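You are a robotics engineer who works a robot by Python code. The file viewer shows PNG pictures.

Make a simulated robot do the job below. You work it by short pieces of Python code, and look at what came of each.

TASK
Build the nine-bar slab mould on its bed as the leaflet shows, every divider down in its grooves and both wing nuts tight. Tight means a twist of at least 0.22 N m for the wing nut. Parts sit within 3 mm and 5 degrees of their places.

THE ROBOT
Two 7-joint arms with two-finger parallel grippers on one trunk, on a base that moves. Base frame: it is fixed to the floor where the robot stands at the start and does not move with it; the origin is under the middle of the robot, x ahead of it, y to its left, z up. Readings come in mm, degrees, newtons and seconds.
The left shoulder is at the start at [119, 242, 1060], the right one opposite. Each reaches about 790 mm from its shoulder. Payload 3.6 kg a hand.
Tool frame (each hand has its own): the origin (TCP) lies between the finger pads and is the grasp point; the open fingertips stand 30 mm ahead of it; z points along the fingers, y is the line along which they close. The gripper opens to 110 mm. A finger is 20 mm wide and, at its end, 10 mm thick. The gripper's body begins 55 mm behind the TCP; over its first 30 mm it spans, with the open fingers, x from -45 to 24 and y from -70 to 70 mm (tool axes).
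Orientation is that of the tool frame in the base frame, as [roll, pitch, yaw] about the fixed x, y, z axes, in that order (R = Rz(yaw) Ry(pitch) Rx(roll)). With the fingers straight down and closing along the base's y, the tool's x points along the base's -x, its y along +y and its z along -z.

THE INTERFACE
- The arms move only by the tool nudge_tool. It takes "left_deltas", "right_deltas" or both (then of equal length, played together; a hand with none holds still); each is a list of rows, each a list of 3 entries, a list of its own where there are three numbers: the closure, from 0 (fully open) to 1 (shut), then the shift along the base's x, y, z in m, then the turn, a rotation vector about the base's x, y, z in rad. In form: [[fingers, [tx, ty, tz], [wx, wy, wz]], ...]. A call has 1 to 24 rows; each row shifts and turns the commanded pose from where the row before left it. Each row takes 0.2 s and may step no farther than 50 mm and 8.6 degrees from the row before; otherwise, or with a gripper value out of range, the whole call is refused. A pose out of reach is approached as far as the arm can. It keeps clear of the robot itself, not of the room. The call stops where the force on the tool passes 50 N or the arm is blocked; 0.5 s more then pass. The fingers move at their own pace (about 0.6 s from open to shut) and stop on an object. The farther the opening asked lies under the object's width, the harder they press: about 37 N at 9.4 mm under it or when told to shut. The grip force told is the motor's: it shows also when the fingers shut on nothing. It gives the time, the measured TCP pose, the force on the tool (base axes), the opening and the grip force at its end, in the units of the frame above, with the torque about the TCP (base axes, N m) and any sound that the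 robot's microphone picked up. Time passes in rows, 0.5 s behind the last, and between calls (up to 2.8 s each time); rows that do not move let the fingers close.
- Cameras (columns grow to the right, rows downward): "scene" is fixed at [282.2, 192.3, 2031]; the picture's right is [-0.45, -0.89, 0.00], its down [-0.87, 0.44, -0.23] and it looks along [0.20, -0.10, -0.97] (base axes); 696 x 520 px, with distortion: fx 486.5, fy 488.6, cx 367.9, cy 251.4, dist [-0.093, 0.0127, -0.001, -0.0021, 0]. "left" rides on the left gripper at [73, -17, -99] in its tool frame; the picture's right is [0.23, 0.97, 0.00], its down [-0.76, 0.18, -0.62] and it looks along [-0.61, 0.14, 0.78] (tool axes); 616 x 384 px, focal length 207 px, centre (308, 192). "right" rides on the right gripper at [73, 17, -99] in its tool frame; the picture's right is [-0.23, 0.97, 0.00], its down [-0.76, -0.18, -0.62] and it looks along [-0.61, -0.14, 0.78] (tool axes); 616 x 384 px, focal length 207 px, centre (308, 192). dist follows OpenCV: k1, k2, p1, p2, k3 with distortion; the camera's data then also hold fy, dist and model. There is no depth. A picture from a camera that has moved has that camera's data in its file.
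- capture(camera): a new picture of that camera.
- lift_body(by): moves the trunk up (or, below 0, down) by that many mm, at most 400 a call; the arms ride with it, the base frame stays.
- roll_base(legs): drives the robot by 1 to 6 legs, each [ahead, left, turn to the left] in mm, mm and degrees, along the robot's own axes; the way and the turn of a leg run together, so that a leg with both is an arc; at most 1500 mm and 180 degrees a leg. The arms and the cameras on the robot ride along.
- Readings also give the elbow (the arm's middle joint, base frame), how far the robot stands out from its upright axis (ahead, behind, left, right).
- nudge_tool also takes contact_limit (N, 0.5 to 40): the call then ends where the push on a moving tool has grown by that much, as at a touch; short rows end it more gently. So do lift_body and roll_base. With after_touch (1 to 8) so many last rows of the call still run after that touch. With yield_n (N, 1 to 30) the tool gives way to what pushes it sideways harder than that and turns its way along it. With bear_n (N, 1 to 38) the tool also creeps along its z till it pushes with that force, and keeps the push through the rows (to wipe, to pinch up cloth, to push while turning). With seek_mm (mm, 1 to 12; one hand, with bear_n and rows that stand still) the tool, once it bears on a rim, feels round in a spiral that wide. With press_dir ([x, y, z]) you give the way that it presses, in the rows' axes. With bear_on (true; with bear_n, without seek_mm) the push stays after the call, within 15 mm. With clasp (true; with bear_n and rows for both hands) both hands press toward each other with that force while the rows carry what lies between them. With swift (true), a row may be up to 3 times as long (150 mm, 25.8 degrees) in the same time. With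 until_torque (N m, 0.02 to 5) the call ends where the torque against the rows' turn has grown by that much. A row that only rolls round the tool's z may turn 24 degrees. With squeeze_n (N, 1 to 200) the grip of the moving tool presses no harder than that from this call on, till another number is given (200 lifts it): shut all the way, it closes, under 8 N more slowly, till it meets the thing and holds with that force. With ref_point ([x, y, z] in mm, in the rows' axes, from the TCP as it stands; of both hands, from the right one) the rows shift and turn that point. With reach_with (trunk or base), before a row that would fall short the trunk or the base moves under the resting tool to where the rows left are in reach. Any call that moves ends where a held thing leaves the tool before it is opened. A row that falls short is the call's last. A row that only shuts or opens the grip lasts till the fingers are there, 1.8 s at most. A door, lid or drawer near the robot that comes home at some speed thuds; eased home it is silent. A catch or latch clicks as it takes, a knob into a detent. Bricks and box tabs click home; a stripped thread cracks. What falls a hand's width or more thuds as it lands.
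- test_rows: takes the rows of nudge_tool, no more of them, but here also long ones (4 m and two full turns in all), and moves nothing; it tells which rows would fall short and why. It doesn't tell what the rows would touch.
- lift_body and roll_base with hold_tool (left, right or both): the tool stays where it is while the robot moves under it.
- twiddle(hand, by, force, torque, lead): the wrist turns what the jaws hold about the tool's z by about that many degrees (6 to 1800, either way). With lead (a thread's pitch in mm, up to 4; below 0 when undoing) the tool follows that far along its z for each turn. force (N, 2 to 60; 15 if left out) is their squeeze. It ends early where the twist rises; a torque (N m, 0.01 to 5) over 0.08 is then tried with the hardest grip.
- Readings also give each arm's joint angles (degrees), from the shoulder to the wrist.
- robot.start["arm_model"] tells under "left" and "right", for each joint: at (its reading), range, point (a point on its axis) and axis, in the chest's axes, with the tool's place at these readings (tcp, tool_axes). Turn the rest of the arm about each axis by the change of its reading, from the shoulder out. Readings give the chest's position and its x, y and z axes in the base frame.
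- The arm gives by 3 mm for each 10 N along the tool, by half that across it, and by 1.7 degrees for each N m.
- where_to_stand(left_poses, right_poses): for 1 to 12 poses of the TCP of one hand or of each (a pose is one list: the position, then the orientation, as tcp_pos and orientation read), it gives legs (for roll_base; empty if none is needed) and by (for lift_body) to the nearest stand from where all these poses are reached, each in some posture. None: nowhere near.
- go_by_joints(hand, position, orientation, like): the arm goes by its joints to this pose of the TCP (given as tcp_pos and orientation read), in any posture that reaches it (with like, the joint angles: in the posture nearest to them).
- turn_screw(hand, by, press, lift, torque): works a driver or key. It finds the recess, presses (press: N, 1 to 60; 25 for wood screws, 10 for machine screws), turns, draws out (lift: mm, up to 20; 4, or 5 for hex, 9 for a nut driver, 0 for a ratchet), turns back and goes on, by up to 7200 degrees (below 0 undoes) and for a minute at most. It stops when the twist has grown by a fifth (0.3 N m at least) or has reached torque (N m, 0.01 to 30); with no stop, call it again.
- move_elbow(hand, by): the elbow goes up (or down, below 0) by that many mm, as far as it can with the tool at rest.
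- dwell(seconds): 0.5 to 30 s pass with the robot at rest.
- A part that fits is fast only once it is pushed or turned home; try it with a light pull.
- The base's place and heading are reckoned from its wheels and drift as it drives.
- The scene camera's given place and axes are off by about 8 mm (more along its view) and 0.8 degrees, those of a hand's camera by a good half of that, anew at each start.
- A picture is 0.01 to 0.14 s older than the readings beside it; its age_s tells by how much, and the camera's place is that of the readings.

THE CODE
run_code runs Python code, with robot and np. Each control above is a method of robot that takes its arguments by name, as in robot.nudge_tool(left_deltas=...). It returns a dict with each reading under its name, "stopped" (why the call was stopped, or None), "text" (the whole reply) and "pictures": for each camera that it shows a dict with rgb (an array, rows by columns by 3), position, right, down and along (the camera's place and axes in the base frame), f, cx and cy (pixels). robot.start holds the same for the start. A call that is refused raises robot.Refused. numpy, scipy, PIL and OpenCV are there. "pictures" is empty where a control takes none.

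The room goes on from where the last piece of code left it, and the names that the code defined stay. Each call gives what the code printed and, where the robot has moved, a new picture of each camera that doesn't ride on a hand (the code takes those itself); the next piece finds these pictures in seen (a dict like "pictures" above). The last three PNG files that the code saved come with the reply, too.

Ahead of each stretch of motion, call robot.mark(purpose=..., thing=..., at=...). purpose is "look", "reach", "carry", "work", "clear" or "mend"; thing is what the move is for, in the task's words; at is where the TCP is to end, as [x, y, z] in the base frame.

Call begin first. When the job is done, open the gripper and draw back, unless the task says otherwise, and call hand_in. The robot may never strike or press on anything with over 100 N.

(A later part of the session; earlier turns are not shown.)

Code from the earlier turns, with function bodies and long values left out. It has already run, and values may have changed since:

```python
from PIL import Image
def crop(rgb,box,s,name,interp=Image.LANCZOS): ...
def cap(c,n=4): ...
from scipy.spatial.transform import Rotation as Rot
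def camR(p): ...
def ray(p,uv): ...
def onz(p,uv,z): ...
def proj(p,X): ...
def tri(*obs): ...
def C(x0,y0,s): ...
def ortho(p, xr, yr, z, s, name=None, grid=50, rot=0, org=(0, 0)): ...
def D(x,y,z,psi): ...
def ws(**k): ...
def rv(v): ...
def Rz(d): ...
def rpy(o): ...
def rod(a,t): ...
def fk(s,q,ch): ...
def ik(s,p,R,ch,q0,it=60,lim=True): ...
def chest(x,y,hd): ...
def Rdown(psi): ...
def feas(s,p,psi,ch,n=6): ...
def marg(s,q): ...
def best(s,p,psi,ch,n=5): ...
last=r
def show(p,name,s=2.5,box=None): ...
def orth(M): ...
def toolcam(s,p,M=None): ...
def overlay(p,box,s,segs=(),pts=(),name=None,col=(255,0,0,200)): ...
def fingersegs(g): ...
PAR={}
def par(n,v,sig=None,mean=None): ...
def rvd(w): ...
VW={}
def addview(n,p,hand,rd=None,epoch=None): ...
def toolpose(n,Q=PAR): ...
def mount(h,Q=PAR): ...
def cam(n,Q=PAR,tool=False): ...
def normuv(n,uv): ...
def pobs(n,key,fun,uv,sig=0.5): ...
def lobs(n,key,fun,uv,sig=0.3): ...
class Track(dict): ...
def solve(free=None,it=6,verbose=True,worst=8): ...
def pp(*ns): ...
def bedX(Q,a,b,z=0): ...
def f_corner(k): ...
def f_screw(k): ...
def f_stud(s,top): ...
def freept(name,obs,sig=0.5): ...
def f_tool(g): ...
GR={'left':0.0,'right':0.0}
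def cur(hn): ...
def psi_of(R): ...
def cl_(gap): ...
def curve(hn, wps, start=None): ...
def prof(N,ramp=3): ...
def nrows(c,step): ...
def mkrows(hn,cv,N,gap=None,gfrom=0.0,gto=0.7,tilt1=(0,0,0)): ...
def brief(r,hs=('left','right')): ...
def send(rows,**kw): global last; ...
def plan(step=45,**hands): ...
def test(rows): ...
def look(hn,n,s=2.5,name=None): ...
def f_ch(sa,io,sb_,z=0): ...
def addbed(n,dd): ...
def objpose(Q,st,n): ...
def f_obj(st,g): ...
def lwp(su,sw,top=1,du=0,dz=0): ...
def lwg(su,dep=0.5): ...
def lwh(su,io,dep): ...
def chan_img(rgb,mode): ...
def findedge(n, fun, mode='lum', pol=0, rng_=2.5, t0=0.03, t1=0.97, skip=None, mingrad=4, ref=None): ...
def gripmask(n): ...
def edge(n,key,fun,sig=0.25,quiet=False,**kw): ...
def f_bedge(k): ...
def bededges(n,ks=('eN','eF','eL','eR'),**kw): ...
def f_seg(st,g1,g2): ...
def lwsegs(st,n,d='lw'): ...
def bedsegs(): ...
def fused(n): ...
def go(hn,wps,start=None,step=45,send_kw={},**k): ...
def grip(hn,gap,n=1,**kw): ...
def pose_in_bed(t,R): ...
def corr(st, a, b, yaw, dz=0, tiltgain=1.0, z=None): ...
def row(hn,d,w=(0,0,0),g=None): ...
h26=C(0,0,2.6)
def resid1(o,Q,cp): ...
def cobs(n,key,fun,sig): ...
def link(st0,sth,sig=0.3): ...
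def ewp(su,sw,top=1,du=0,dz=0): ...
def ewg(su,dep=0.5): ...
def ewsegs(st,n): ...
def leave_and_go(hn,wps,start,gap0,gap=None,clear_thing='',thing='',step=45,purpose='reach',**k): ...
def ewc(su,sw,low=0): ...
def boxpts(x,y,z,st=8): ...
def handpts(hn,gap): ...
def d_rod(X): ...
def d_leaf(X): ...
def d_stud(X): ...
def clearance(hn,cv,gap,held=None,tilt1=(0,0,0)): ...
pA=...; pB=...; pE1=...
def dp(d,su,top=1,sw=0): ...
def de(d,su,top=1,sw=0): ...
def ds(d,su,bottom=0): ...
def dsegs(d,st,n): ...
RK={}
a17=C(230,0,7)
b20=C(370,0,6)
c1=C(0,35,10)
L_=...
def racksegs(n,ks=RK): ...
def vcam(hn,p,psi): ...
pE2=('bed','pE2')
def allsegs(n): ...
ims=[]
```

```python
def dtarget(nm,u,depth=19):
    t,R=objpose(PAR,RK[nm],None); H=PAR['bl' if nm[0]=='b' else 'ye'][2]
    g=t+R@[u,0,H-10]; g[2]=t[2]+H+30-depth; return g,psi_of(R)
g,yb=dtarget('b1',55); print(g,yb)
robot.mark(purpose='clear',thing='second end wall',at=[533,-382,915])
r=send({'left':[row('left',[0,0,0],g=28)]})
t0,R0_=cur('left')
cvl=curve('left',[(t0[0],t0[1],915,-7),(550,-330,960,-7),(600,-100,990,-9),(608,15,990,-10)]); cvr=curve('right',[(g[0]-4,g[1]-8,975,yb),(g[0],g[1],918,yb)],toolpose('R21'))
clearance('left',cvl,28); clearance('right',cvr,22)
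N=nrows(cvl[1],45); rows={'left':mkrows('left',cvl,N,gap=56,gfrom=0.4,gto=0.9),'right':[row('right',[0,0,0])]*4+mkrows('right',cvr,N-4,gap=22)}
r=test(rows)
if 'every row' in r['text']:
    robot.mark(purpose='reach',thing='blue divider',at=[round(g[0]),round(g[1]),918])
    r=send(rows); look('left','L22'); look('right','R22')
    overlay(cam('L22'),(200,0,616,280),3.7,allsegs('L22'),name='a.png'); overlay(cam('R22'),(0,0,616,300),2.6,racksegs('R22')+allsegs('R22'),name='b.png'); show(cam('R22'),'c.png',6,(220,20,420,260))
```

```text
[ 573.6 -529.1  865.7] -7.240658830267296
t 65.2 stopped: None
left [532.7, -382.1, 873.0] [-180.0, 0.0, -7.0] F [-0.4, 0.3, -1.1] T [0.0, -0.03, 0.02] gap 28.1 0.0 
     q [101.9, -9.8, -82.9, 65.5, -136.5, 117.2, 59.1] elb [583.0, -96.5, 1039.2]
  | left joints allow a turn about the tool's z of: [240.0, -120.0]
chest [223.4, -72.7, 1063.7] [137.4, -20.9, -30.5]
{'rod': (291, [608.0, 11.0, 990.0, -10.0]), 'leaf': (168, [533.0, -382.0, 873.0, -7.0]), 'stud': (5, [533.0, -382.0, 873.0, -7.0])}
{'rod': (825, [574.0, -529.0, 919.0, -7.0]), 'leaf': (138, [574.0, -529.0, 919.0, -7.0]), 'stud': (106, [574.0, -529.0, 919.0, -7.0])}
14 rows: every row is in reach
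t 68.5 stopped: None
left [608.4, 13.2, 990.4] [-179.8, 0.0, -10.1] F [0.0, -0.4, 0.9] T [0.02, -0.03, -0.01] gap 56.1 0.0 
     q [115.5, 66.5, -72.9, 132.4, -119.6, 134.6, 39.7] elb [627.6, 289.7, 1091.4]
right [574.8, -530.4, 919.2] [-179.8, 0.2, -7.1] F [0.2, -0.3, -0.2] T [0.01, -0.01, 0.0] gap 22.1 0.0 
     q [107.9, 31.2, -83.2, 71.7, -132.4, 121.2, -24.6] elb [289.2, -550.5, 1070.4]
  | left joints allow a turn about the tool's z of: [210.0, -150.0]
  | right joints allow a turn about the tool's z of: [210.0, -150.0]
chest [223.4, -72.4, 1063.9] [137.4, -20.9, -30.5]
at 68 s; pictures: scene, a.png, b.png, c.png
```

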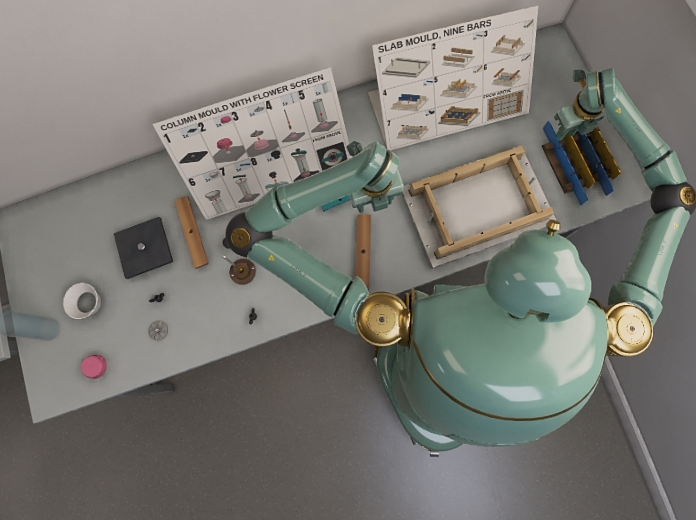

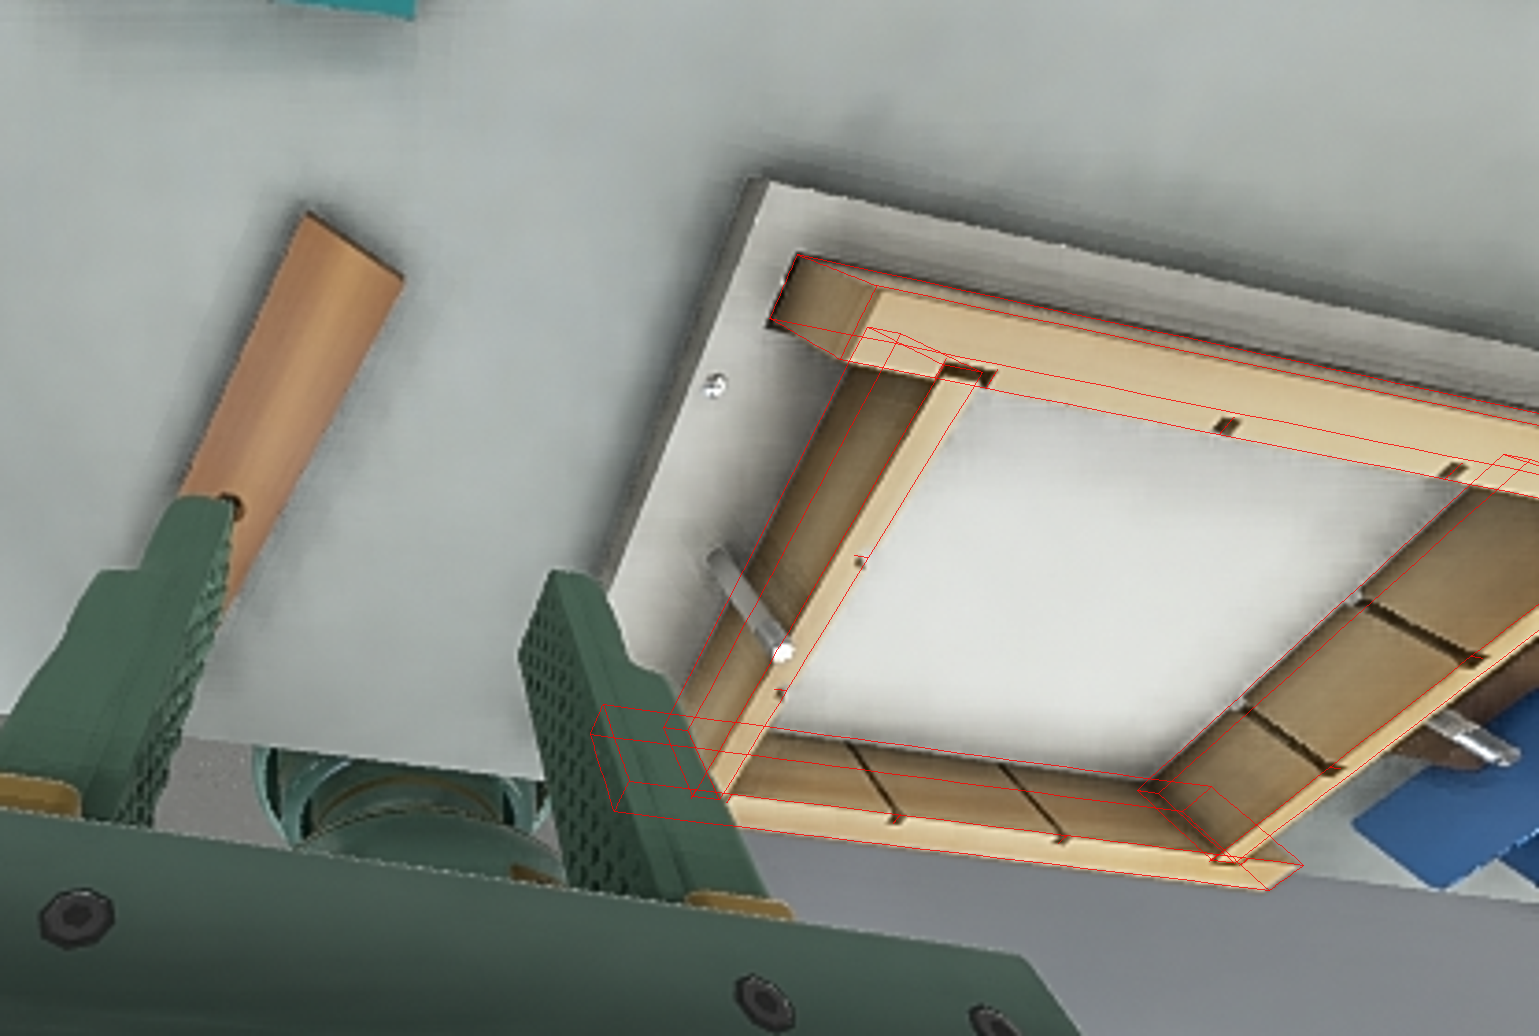

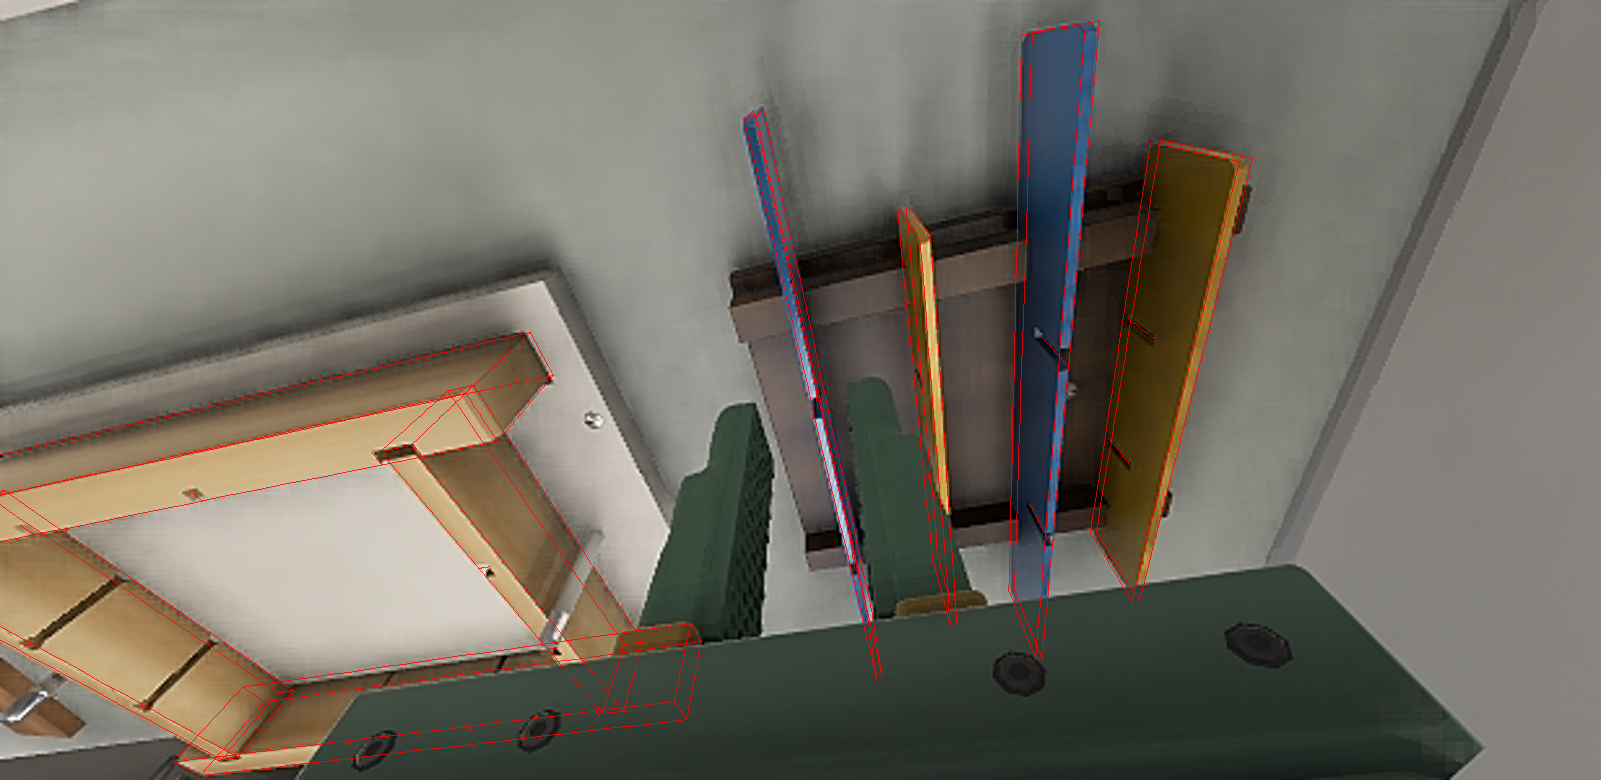

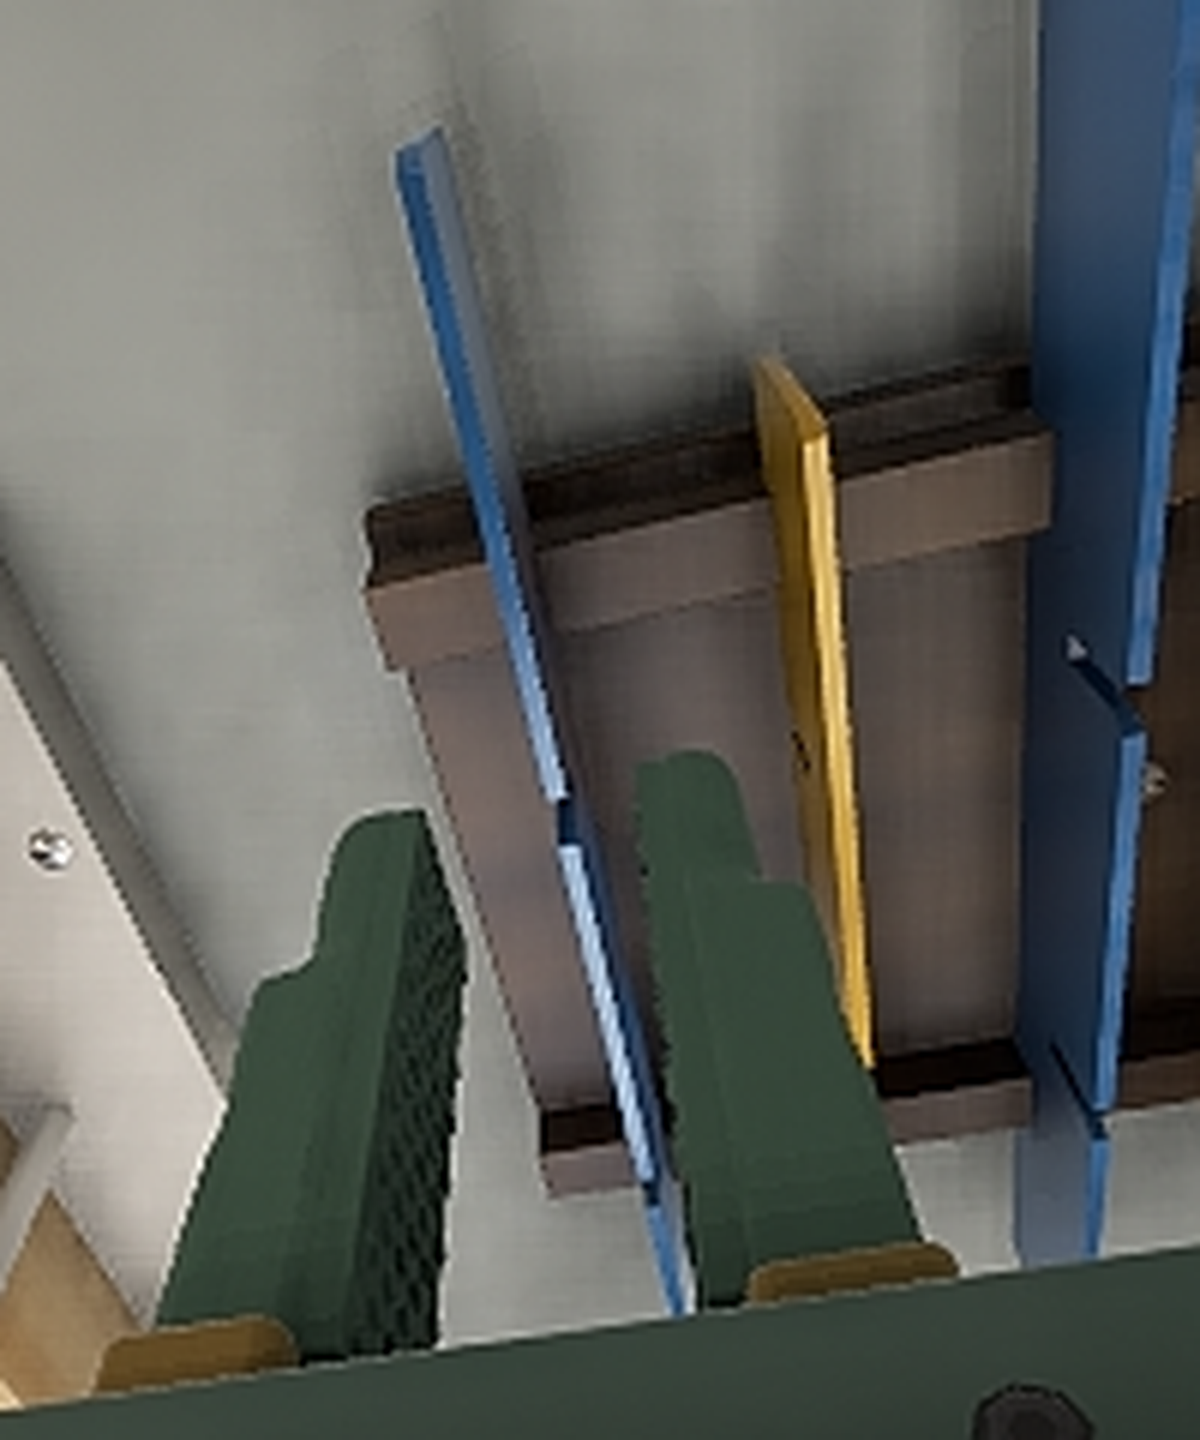

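```python
EP=[3]
def newframe():
    global pA,pB,pE1,pE2
    EP[0]+=1; k=EP[0]; out=[]
    for old,nm in ((pA,'A'),(pB,'B'),(pE1,'E1'),(pE2,'E2')):
        v=PAR[old[1]].copy(); n='p%s_%d'%(nm,k)
        if nm in 'AB': v[2]=-5; v[4]=0; par(n,v,[0.4,0.6,0.2,0.12,0.05,0.5])
        else: v[2]=0; v[5]=0; par(n,v,[0.6,0.6,0.2,0.3,0.5,0.1])
        out.append(('bed',n))
    pA,pB,pE1,pE2=out
newframe()
def fobs(n,c,lst,sg=0.55):
    S_={'A':pA,'B':pB,'E1':pE1,'E2':pE2}
    for nm,su,uv in lst: pobs(n,'%sg%d'%(nm,su),f_obj(S_[nm],(lwg if nm in 'AB' else ewg)(su)),c(*uv),sg)
def fedge(n,nm,side,top=1,quiet=False,**kw):
    # side: -1 groove side, +1 outer side
    st={'A':pA,'B':pB,'E1':pE1,'E2':pE2}[nm]; g=lwp if nm in 'AB' else ewp; R=objpose(PAR,st,None)[1]
    edge(n,'%s_%d_%d'%(nm,side,top),f_seg(st,g(-1,side,top),g(1,side,top)),mode='wood',ref=(R@[0,-side,0.] if top else np.array([0,0,1.])),quiet=quiet,**kw)
c22=C(200,0,3.7); d22=C(220,20,6)
addbed('L22',dict(cFL=c22(767,180),sFL=c22(715,386),tL=c22(784,653),bL=c22(716,556),tR=c22(1506,757))); bededges('L22',('eF','eL'))
fobs('L22',c22,[('B',-1,(1226,426)),('B',1,(1452,470)),('A',1,(895,818)),('A',-1,(1061,838)),('E2',-1,(1474,660)),('E2',1,(1331,770))])
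fedge('L22','B',-1,t0=0.17,t1=0.75); fedge('L22','A',1,t0=0.05,t1=0.8); fedge('L22','E1',-1,t0=0.1,t1=0.92); fedge('L22','E2',1,t0=0.25,t1=0.85); fedge('L22','E2',-1,0,t0=0.08,t1=0.9,sig=0.4); fedge('L22','E1',1,0,t0=0.55,t1=0.85,sig=0.4)
addbed('R22',dict(cFR=h26(543,281),sFR=d22(50,850))); bededges('R22',('eF','eR'))
fobs('R22',h26,[('B',1,(192,495)),('E1',1,(30,642)),('E1',-1,(143,706))])
fedge('R22','B',-1,t0=0.42,t1=0.84); fedge('R22','E2',-1,t0=0.08,t1=0.65); fedge('R22','E1',-1,0,t0=0.1,t1=0.85,sig=0.4); fedge('R22','E1',1,t0=0.1,t1=0.62)
for i,(nm,g_,uv) in enumerate([('b1',dp('bl',1),(408,165)),('b1',ds('bl',1),(566,822)),('b1',ds('bl',-1),(651,1194)),('y1',dp('ye',1),(817,440)),('b2',ds('bl',1),(1136,709)),('b2',ds('bl',1,1),(1076,648)),('b2',ds('bl',-1),(1102,1124))]):
    pobs('R22','rk%s_%d'%(nm,i),f_obj(RK[nm],g_),d22(*uv),0.6)
def dedge(n,d,st,sw,top,key=None,**kw):
    R=objpose(PAR,st,None)[1]
    edge(n,key or '%s_%d_%d'%(st[1],sw,top),f_seg(st,de(d,-1,top,sw),de(d,1,top,sw)),mode='blue' if d=='bl' else 'yel',ref=R@[0,-sw,0.],**kw)
dedge('R22','bl',RK['b1'],1,1,t0=0.15,t1=0.97); dedge('R22','bl',RK['b1'],-1,0,t0=0.82,t1=0.97,sig=0.4)
dedge('R22','bl',RK['b2'],1,0,t0=0.82,t1=0.97,sig=0.4); dedge('R22','bl',RK['b2'],-1,1,t0=0.82,t1=0.97)
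dedge('R22','ye',RK['y1'],-1,1,t0=0.3,t1=0.95); dedge('R22','ye',RK['y1'],1,0,t0=0.3,t1=0.95,sig=0.4); dedge('R22','ye',RK['y2'],-1,1); dedge('R22','ye',RK['y2'],1,0,sig=0.4)
solve(worst=6); pp('bl','ye',*['r_'+k for k in RK],pA[1],pB[1],pE1[1],pE2[1],'m_right')
g,yb=dtarget('b1',55); print(g,yb)
robot.mark(purpose='reach',thing='blue divider',at=g.round().tolist())
r=go('right',[(g[0],g[1],890,yb),(*g,yb)],start=toolpose('R22'),step=22,gap=18)
look('right','R23'); dedge('R23','bl',RK['b1'],1,1,t0=0.6,t1=0.97,rng_=4)
solve(verbose=False); t,R=objpose(PAR,RK['b1'],None); tt,Rt=toolpose('R23'); print('in tool',Rt.T@(t+R@[55,0,35]-tt),psi_of(Rt)-psi_of(R))
overlay(cam('R23'),(220,20,420,260),6,racksegs('R23',['b1','y1']),name='a.png')
```

```text
L22 eF pts 284/285 sd 0.20 off [0.43, 0.28]
L22 eL pts 158/226 sd 0.20 off [0.02, -0.05]
L22 B_-1_1 pts 195/200 sd 0.23 off [0.24, 0.21]
L22 A_1_1 pts 188/188 sd 0.22 off [-0.33, -0.29]
L22 E1_-1_1 pts 142/158 sd 0.24 off [0.96, 1.0]
L22 E2_1_1 pts 115/117 sd 0.20 off [-1.09, -0.88]
L22 E2_-1_0 pts 140/158 sd 0.20 off [-0.92, -0.98]
L22 E1_1_0 pts 59/59 sd 0.20 off [1.15, 1.06]
R22 eF pts 188/287 sd 0.20 off [0.16, -0.03]
R22 eR pts 137/219 sd 0.20 off [-0.13, -0.32]
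R22 B_-1_1 pts 164/170 sd 0.20 off [-0.09, -0.42]
R22 E2_-1_1 pts 102/118 sd 0.20 off [0.47, 0.33]
R22 E1_-1_0 pts 126/141 sd 0.20 off [-0.37, -0.54]
R22 E1_1_1 pts 105/105 sd 0.20 off [-0.69, -0.93]
R22 r_b1_1_1 pts 245/272 sd 0.20 off [-0.57, -1.06]
R22 r_b1_-1_0 none
R22 r_b2_1_0 pts 75/75 sd 0.20 off [0.53, 0.63]
R22 r_b2_-1_1 pts 93/93 sd 0.21 off [0.29, -0.06]
R22 r_y1_-1_1 pts 130/154 sd 0.21 off [0.23, -0.06]
R22 r_y1_1_0 pts 108/138 sd 0.45 off [0.78, 0.84]
R22 r_y2_-1_1 pts 224/234 sd 0.20 off [0.24, -0.65]
R22 r_y2_1_0 pts 134/203 sd 0.21 off [0.67, -0.03]
n 1044 rms z 0.58
   ('L1', 'tip2') [-0.89, -1.99]
   ('L22', 'cFL') [1.06, 0.29]
   ('R22', 'E1g1') [-0.55, 1.36]
   ('L15', 'Ag1') [0.15, 1.45]
   ('L15', 'bR') [-0.96, -1.28]
   ('L15', 'E1g1') [-2.46, -0.07]
bl [121.58, 1.62, 44.12, 39.4, 23.17] +- [0.53, 0.18, 0.92, 0.19, 0.56]
ye [85.4, 1.42, 44.45, 27.58, 19.48] +- [0.55, 0.2, 0.98, 0.37, 1.12]
r_b1 [25.38, -264.04, -8.6, -0.0, 1.5, 0.05] +- [0.27, 0.75, 0.93, 0.11, 1.0, 0.16]
r_y1 [25.09, -305.34, -8.64, -0.0, -0.22, -0.0] +- [0.37, 0.44, 0.94, 0.19, 0.61, 0.18]
r_b2 [25.38, -345.13, -8.67, 0.06, -0.29, -0.02] +- [0.32, 0.57, 0.94, 0.19, 0.61, 0.18]
r_y2 [25.69, -384.84, -8.65, 0.01, -0.04, 0.02] +- [0.6, 0.67, 0.95, 0.18, 0.86, 0.19]
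pA_4 [-90.01, -0.34, -5.06, 90.1, -0.0, 0.28] +- [0.34, 0.48, 0.19, 0.11, 0.05, 0.42]
pB_4 [90.21, -0.16, -5.04, -90.08, 0.0, 0.37] +- [0.3, 0.36, 0.17, 0.08, 0.05, 0.36]
pE1_4 [-0.58, 122.64, 0.15, -0.04, 0.25, 0.01] +- [0.41, 0.32, 0.17, 0.19, 0.4, 0.09]
pE2_4 [-0.68, -124.16, 0.13, 180.02, -0.17, -0.02] +- [0.4, 0.35, 0.16, 0.21, 0.43, 0.09]
m_right [-2.14, -2.32, 3.32, 0.27, 0.3, -0.39] +- [0.23, 0.15, 0.94, 0.03, 0.04, 0.03]
[ 573.8 -528.8  865.5] -7.160146058278361
t 69.6 stopped: None
right [572.4, -526.9, 864.3] [-180.0, -0.2, -7.3] F [0.4, 0.0, 0.0] T [0.0, -0.01, 0.02] gap 18.0 0.0 
     q [101.2, 32.1, -82.2, 74.3, -133.5, 114.7, -19.8] elb [283.1, -552.3, 1037.0]
  | right joints allow a turn about the tool's z of: [200.0, -160.0]
chest [223.3, -72.4, 1063.9] [137.4, -20.9, -30.5]
R23 r_b1_1_1 pts 202/215 sd 0.20 off [-0.32, -0.13]
in tool [ 1.8  2.  19. ] -0.06612409669193386
at 70 s; pictures: scene, a.png
```

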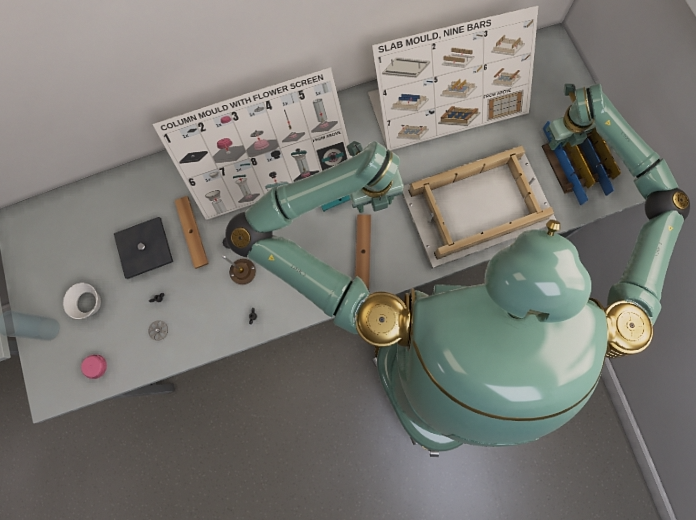

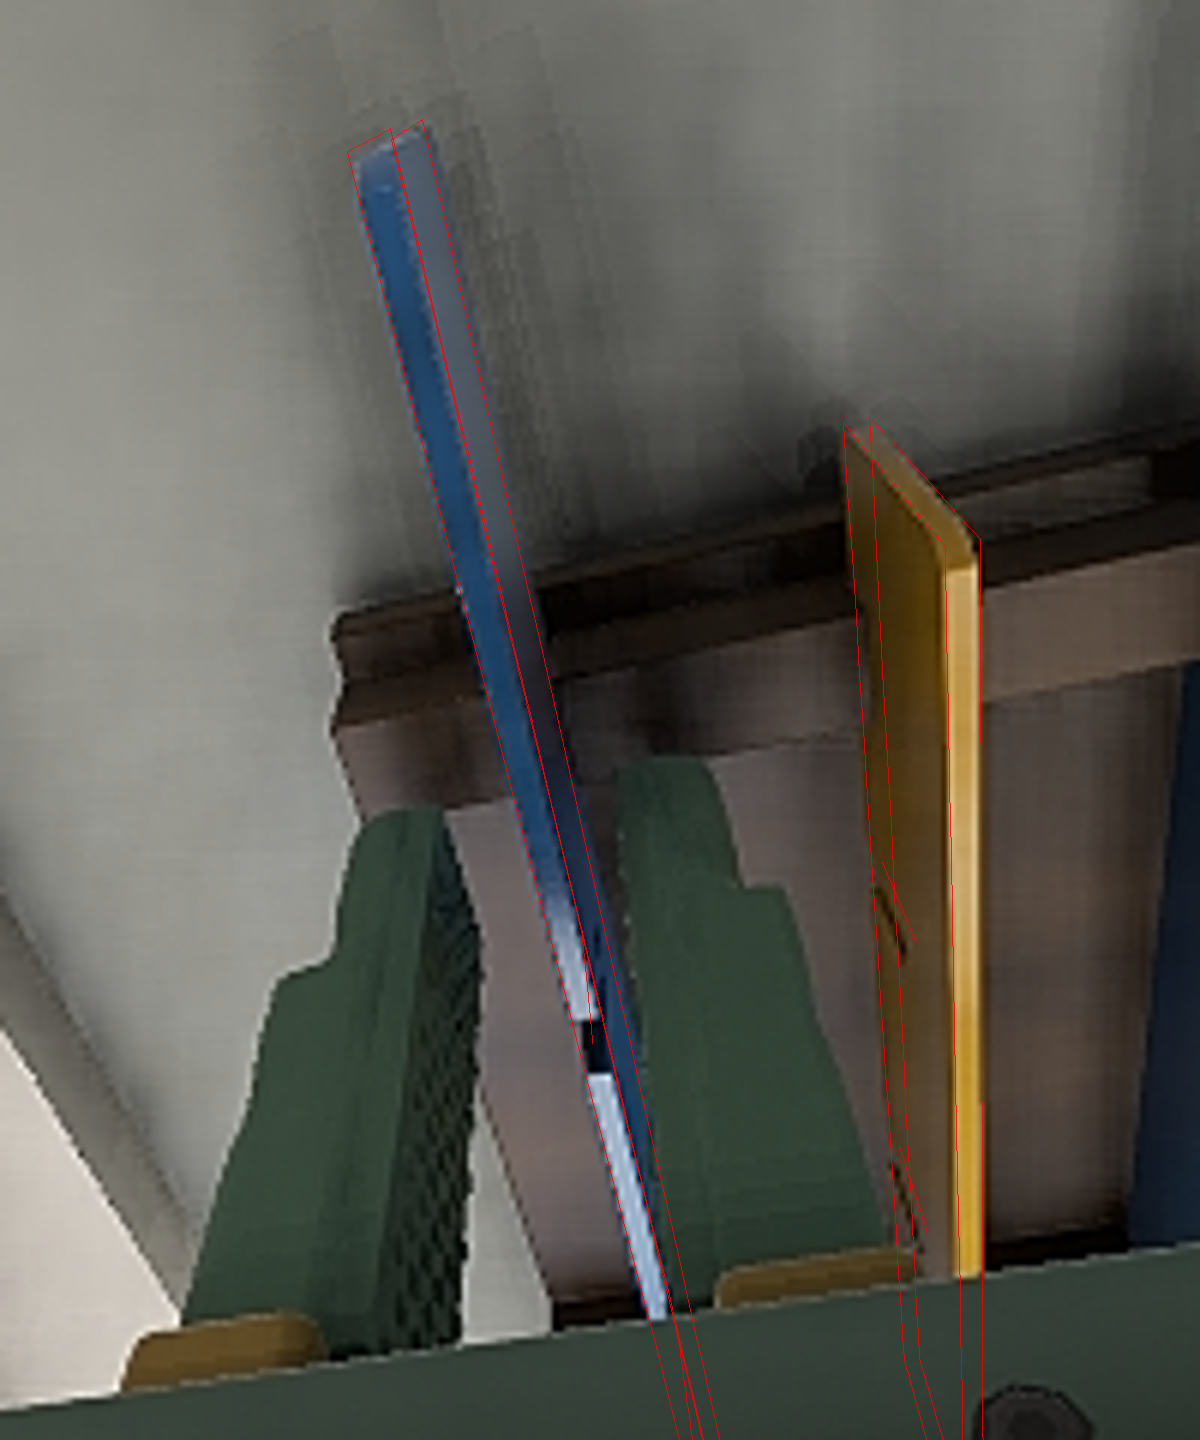

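```python
CMD={'right':list(toolpose('R23')),'left':[np.array([608,15,990.]),Rdown(-10)]}
def send(rows,**kw):
    global last
    n=len(next(iter(rows.values())))
    k=int(np.ceil(n/24)); b=np.linspace(0,n,k+1).round().astype(int)
    for i in range(k):
        r=robot.nudge_tool(**{s+'_deltas':v[b[i]:b[i+1]] for s,v in rows.items()},**kw); last=r
        for s,v in rows.items():
            GR[s]=v[b[i+1]-1][0]
            for x in v[b[i]:b[i+1]]: CMD[s]=[CMD[s][0]+np.array(x[1])*1000,rv(x[2])@CMD[s][1]]
        if r['stopped']:
            for s in rows: CMD[s][0][2]=cur(s)[0][2]
            break
    brief(r,tuple(rows))
    for s in rows: print(s,'meas-cmd',(cur(s)[0]-CMD[s][0]).round(1),np.degrees(Rot.from_matrix(cur(s)[1]@CMD[s][1].T).as_rotvec()).round(2).tolist())
    return r
pobs('R23','b1s',f_obj(RK['b1'],ds('bl',1)),d22(594,1047),0.5); pobs('R23','b1e',f_obj(RK['b1'],dp('bl',1)),d22(378,177),0.7)
pobs('R23','y1e',f_obj(RK['y1'],dp('ye',1)),d22(959,560),0.7); pobs('R23','y1s',f_obj(RK['y1'],lambda Q:(Q['ye'][3],Q['ye'][1],Q['ye'][4])),d22(906,953),0.8)
dedge('R23','ye',RK['y1'],-1,1,t0=0.5,t1=0.95); dedge('R23','ye',RK['y1'],1,0,t0=0.55,t1=0.95,sig=0.4)
solve(verbose=False); t,R=objpose(PAR,RK['b1'],None); tt,Rt=toolpose('R23'); e=Rt.T@(t+R@[55,0,35]-tt); print(e); pp('r_b1')
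d=Rt@[0,e[1],0]
r=send({'right':[row('right',d,(0,0,np.radians(0.1)),g=10),row('right',[0,0,0],g=0)]})
r=grip('right',0) if last['right_grasp_force']<30 else r
look('right','R24'); overlay(cam('R24'),(220,20,420,260),6,racksegs('R24',['b1','y1']),name='a.png')
```

```text
R23 r_y1_-1_1 pts 142/142 sd 0.22 off [-0.2, -0.34]
R23 r_y1_1_0 pts 74/113 sd 0.21 off [-0.38, -0.55]
[ 1.6  1.9 19.1]
r_b1 [25.37, -264.06, -8.65, -0.05, 1.44, 0.04] +- [0.26, 0.75, 0.91, 0.09, 0.99, 0.16]
t 70.1 stopped: None
right [571.0, -527.5, 864.5] [-180.0, -0.2, -7.2] F [0.5, -0.2, -0.7] T [0.0, -0.01, -0.01] gap 1.8 37.1 
     q [101.3, 32.2, -82.2, 74.0, -133.4, 114.7, -20.2] elb [283.1, -552.3, 1037.0]
  | right joints allow a turn about the tool's z of: [200.0, -160.0]
chest [223.3, -72.4, 1063.9] [137.4, -20.9, -30.5]
right meas-cmd [-1.   1.1  0.1] [0.03, 0.02, -0.04]
at 70 s; pictures: scene, a.png
```

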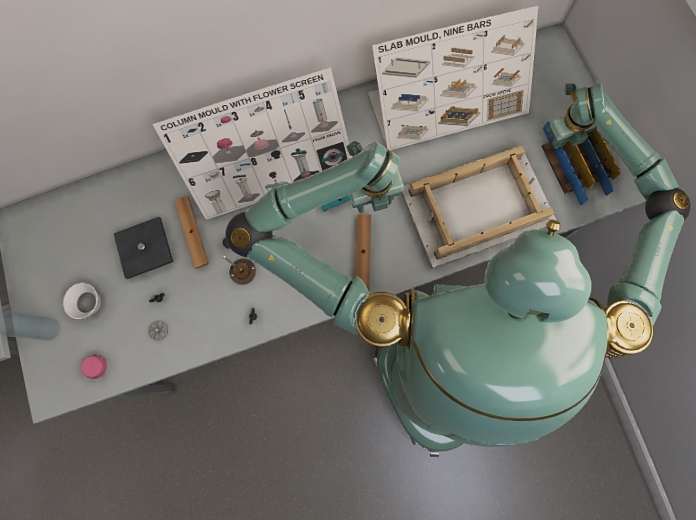

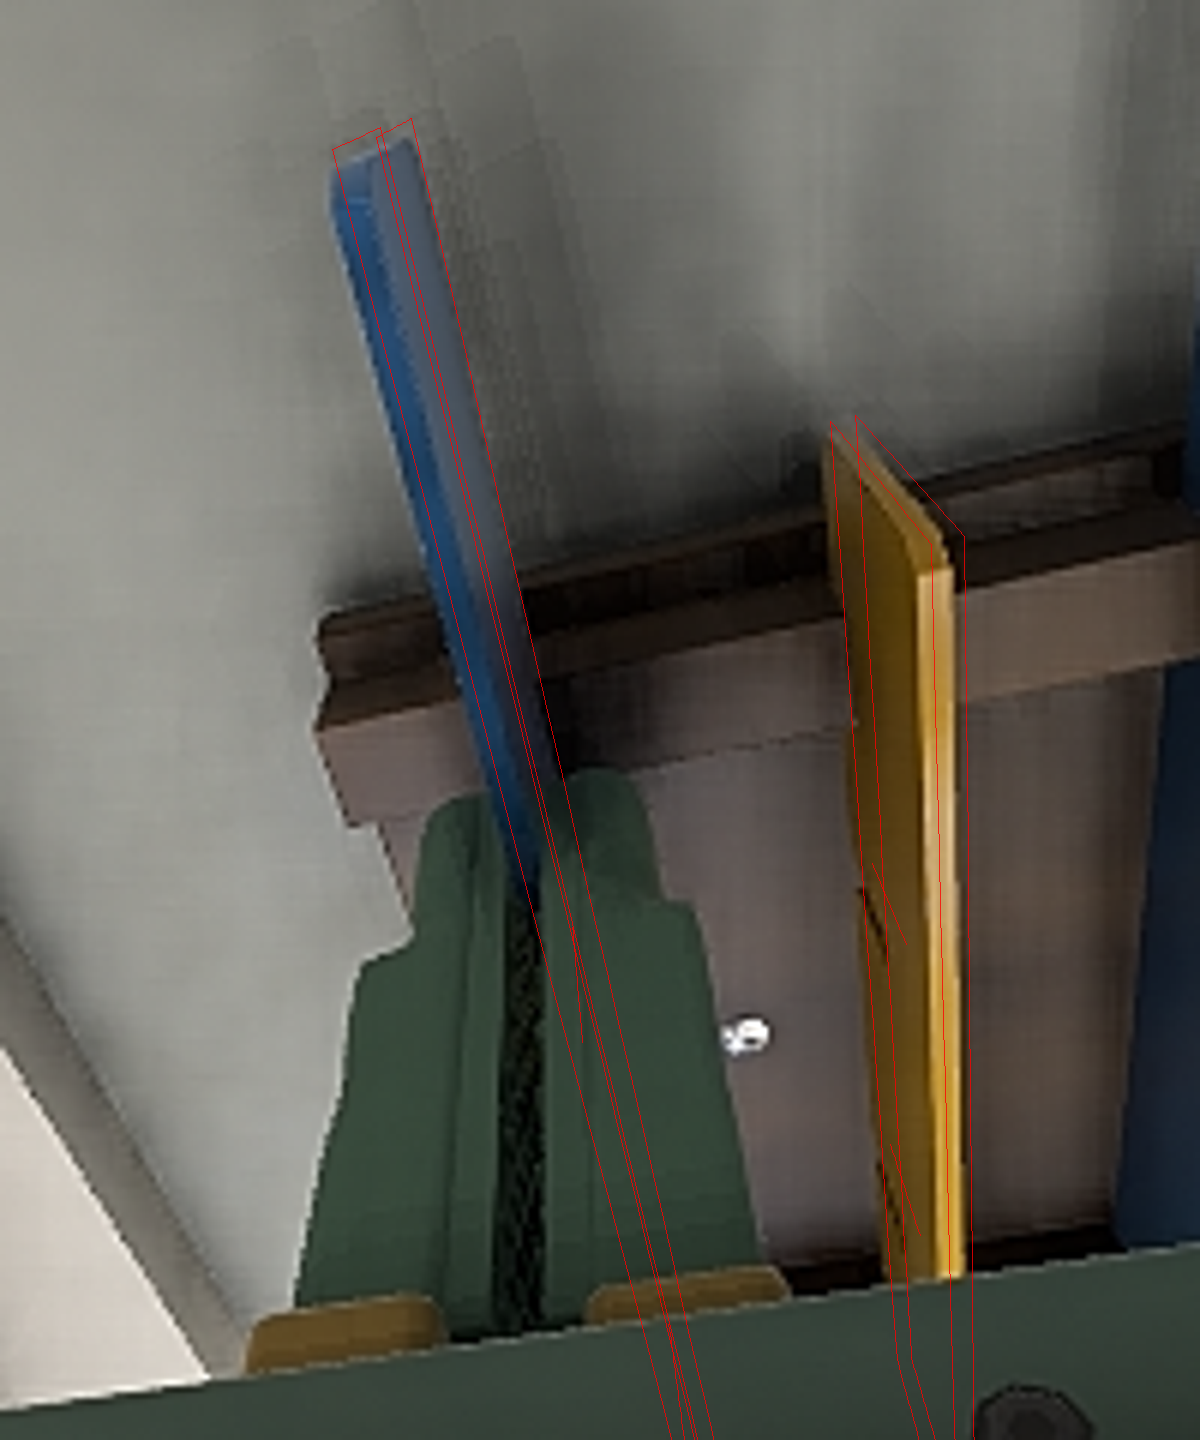

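```python
def groovepos(st,su,lw_):
    d='lw' if lw_ else 'ew'; X=f_obj(st,lambda Q:(su*Q[d][3],-Q[d][1]+Q[d][6 if lw_ else 4],Q[d][2]))(PAR,None)[0]
    return Rz(-PAR['bed'][3])@(X-PAR['bed'][:3])
def blue_target(sa):
    g1=groovepos(pE1,sa,0); g2=groovepos(pE2,-sa,0); c=(g1+g2)/2; d=g2-g1
    return c[0],c[1],np.degrees(np.arctan2(d[1],d[0])),np.linalg.norm(d[:2])
def yellow_target(sb_):
    g1=groovepos(pA,sb_,1); g2=groovepos(pB,-sb_,1); c=(g1+g2)/2; d=g2-g1
    return c[0],c[1],np.degrees(np.arctan2(d[1],d[0])),np.linalg.norm(d[:2])
print(blue_target(1),blue_target(-1),yellow_target(1),yellow_target(-1))
par('hb1',[-54,0,54,0,0,0],[2,0.25,2,0.3,0.3,0.6]); hb24=('hand','hb1','R24')
pobs('R24','b1e',f_obj(hb24,dp('bl',1)),d22(352,190),0.7)
dedge('R24','ye',RK['y1'],-1,1,t0=0.5,t1=0.95); pobs('R24','y1e',f_obj(RK['y1'],dp('ye',1)),d22(934,561),0.7)
cobs('R24','linkz',lambda Q,n:objpose(Q,hb24,n)[0][2]-objpose(Q,RK['b1'],n)[0][2],0.4)
dedge('R24','bl',hb24,1,1,t0=0.8,t1=0.97)
solve(worst=2); pp('hb1'); print(toolpose('R24')[0],CMD['right'][0])
def hover_tcp(hp,a,b,yaw,z):
    # TCP pose (upright) that puts a part held as hp at that place in the bed frame
    psi=PAR['bed'][3]+yaw-hp[3]; R=Rdown(psi); return bedX(PAR,a,b,z)-R@hp[:3],psi
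a,b,yw,L=blue_target(1); tg,psi=hover_tcp(PAR['hb1'],a,b,yw,55); print(tg,psi)
t=CMD['right'][0]
wps=[(t[0],t[1],t[2]+30,-7.2),(570,-515,935,-15),(562,-430,958,-55),(550,-335,950,-92),(tg[0],tg[1],tg[2]+8,psi),(*tg,psi)]
heldB=((-177,68),(-2,2),(9,55))
cv=curve('right',wps,CMD['right']); clearance('right',cv,3,heldB); rows={'right':mkrows('right',cv,nrows(cv[1],42))}; r=test(rows)
```

```text
(np.float64(26.909054256622113), np.float64(-0.7982808672812425), np.float64(-90.0299850756086), np.float64(244.0950922203761)) (np.float64(-28.160365260044237), np.float64(-0.78709698321655), np.float64(-90.02998070222202), np.float64(244.14873086310487)) (np.float64(0.3797614590321956), np.float64(39.216491175322275), np.float64(0.05769639466044088), np.float64(172.40349422213538)) (np.float64(0.40006049148569645), np.float64(-39.7136506725857), np.float64(0.05775818506511016), np.float64(172.1558599375131))
R24 r_y1_-1_1 pts 142/142 sd 0.20 off [-1.68, -2.03]
R24 hb1_1_1 pts 123/123 sd 0.20 off [0.04, 0.22]
n 1067 rms z 0.58
   ('L1', 'tip2') [-0.87, -2.0]
   ('L22', 'cFL') [1.05, 0.29]
hb1 [-53.63, -0.01, 54.09, -0.05, -0.01, -0.06] +- [0.62, 0.22, 1.15, 0.17, 0.27, 0.57]
[ 571.7 -528.5  864.8] [ 572.  -528.6  864.4]
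[ 547.  -313.2  928.1] -97.13692467562632
{'rod': (511, [547.0, -313.0, 933.0, -97.0]), 'leaf': (78, [572.0, -529.0, 864.0, -7.0]), 'stud': (15, [565.0, -456.0, 956.0, -43.0])}
16 rows: every row is in reach
at 70 s; pictures: scene
```

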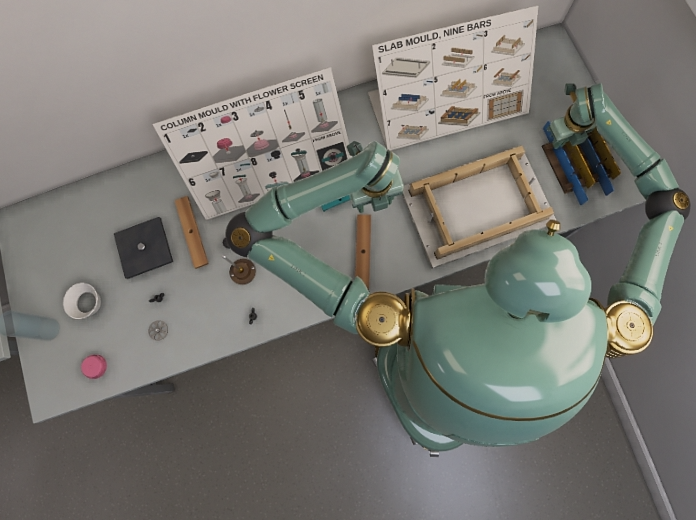

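```python
def carry_rows(hn,wps,step=42,tail=12,held=None,gap=3):
    w=[list(x) for x in wps]; w[-1][2]+=tail
    cv=curve(hn,w,CMD[hn]); clearance(hn,cv,gap,held)
    return {hn:mkrows(hn,cv,nrows(cv[1],step))+[row(hn,[0,0,-tail*f]) for f in (0.45,0.35,0.2)]}
rows=carry_rows('right',[(t[0],t[1],t[2]+30,-7.2),(570,-517,942,-15),(562,-430,966,-55),(550,-335,958,-92),(*tg,psi)],held=heldB)
r=test(rows)
if 'every row' in r['text']:
    robot.mark(purpose='carry',thing='blue divider',at=tg.round().tolist())
    r=send(rows); look('right','R25'); look('left','L25'); hb25=('hand','hb1','R25')
    overlay(cam('R25'),(0,0,616,300),2.6,dsegs('bl',hb25,'R25')+allsegs('R25'),name='a.png'); overlay(cam('L25'),(370,60,616,260),6,dsegs('bl',hb25,'L25')+allsegs('L25'),name='b.png'); show(cam('R25'),'c.png',8,(220,10,380,190))
    print(pose_in_bed(*objpose(PAR,hb25,None)).round(2).tolist(),toolpose('R25')[0]-CMD['right'][0])
```

```text
{'rod': (515, [548.0, -317.0, 943.0, -96.0]), 'leaf': (78, [572.0, -529.0, 864.0, -7.0]), 'stud': (23, [564.0, -456.0, 964.0, -44.0])}
19 rows: every row is in reach
t 74.2 stopped: None
right [549.5, -315.6, 929.0] [179.7, 0.0, -97.0] F [-1.6, -0.4, -1.8] T [-0.06, 0.01, 0.01] gap 1.8 36.4 
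     q [103.4, 18.2, -75.8, 97.6, -138.0, 130.6, 97.9] elb [342.7, -503.2, 1052.4]
  | right joints allow a turn about the tool's z of: [90.0, -280.0]
chest [222.4, -71.4, 1063.5] [137.4, -20.9, -30.5]
right meas-cmd [ 2.5 -2.4  0.9] [0.04, 0.3, 0.14]
[28.69, -2.63, 55.46, -89.83, 0.04, 0.3] [ 2.  -2.1  0.5]
at 74 s; pictures: scene, a.png, b.png, c.png
```

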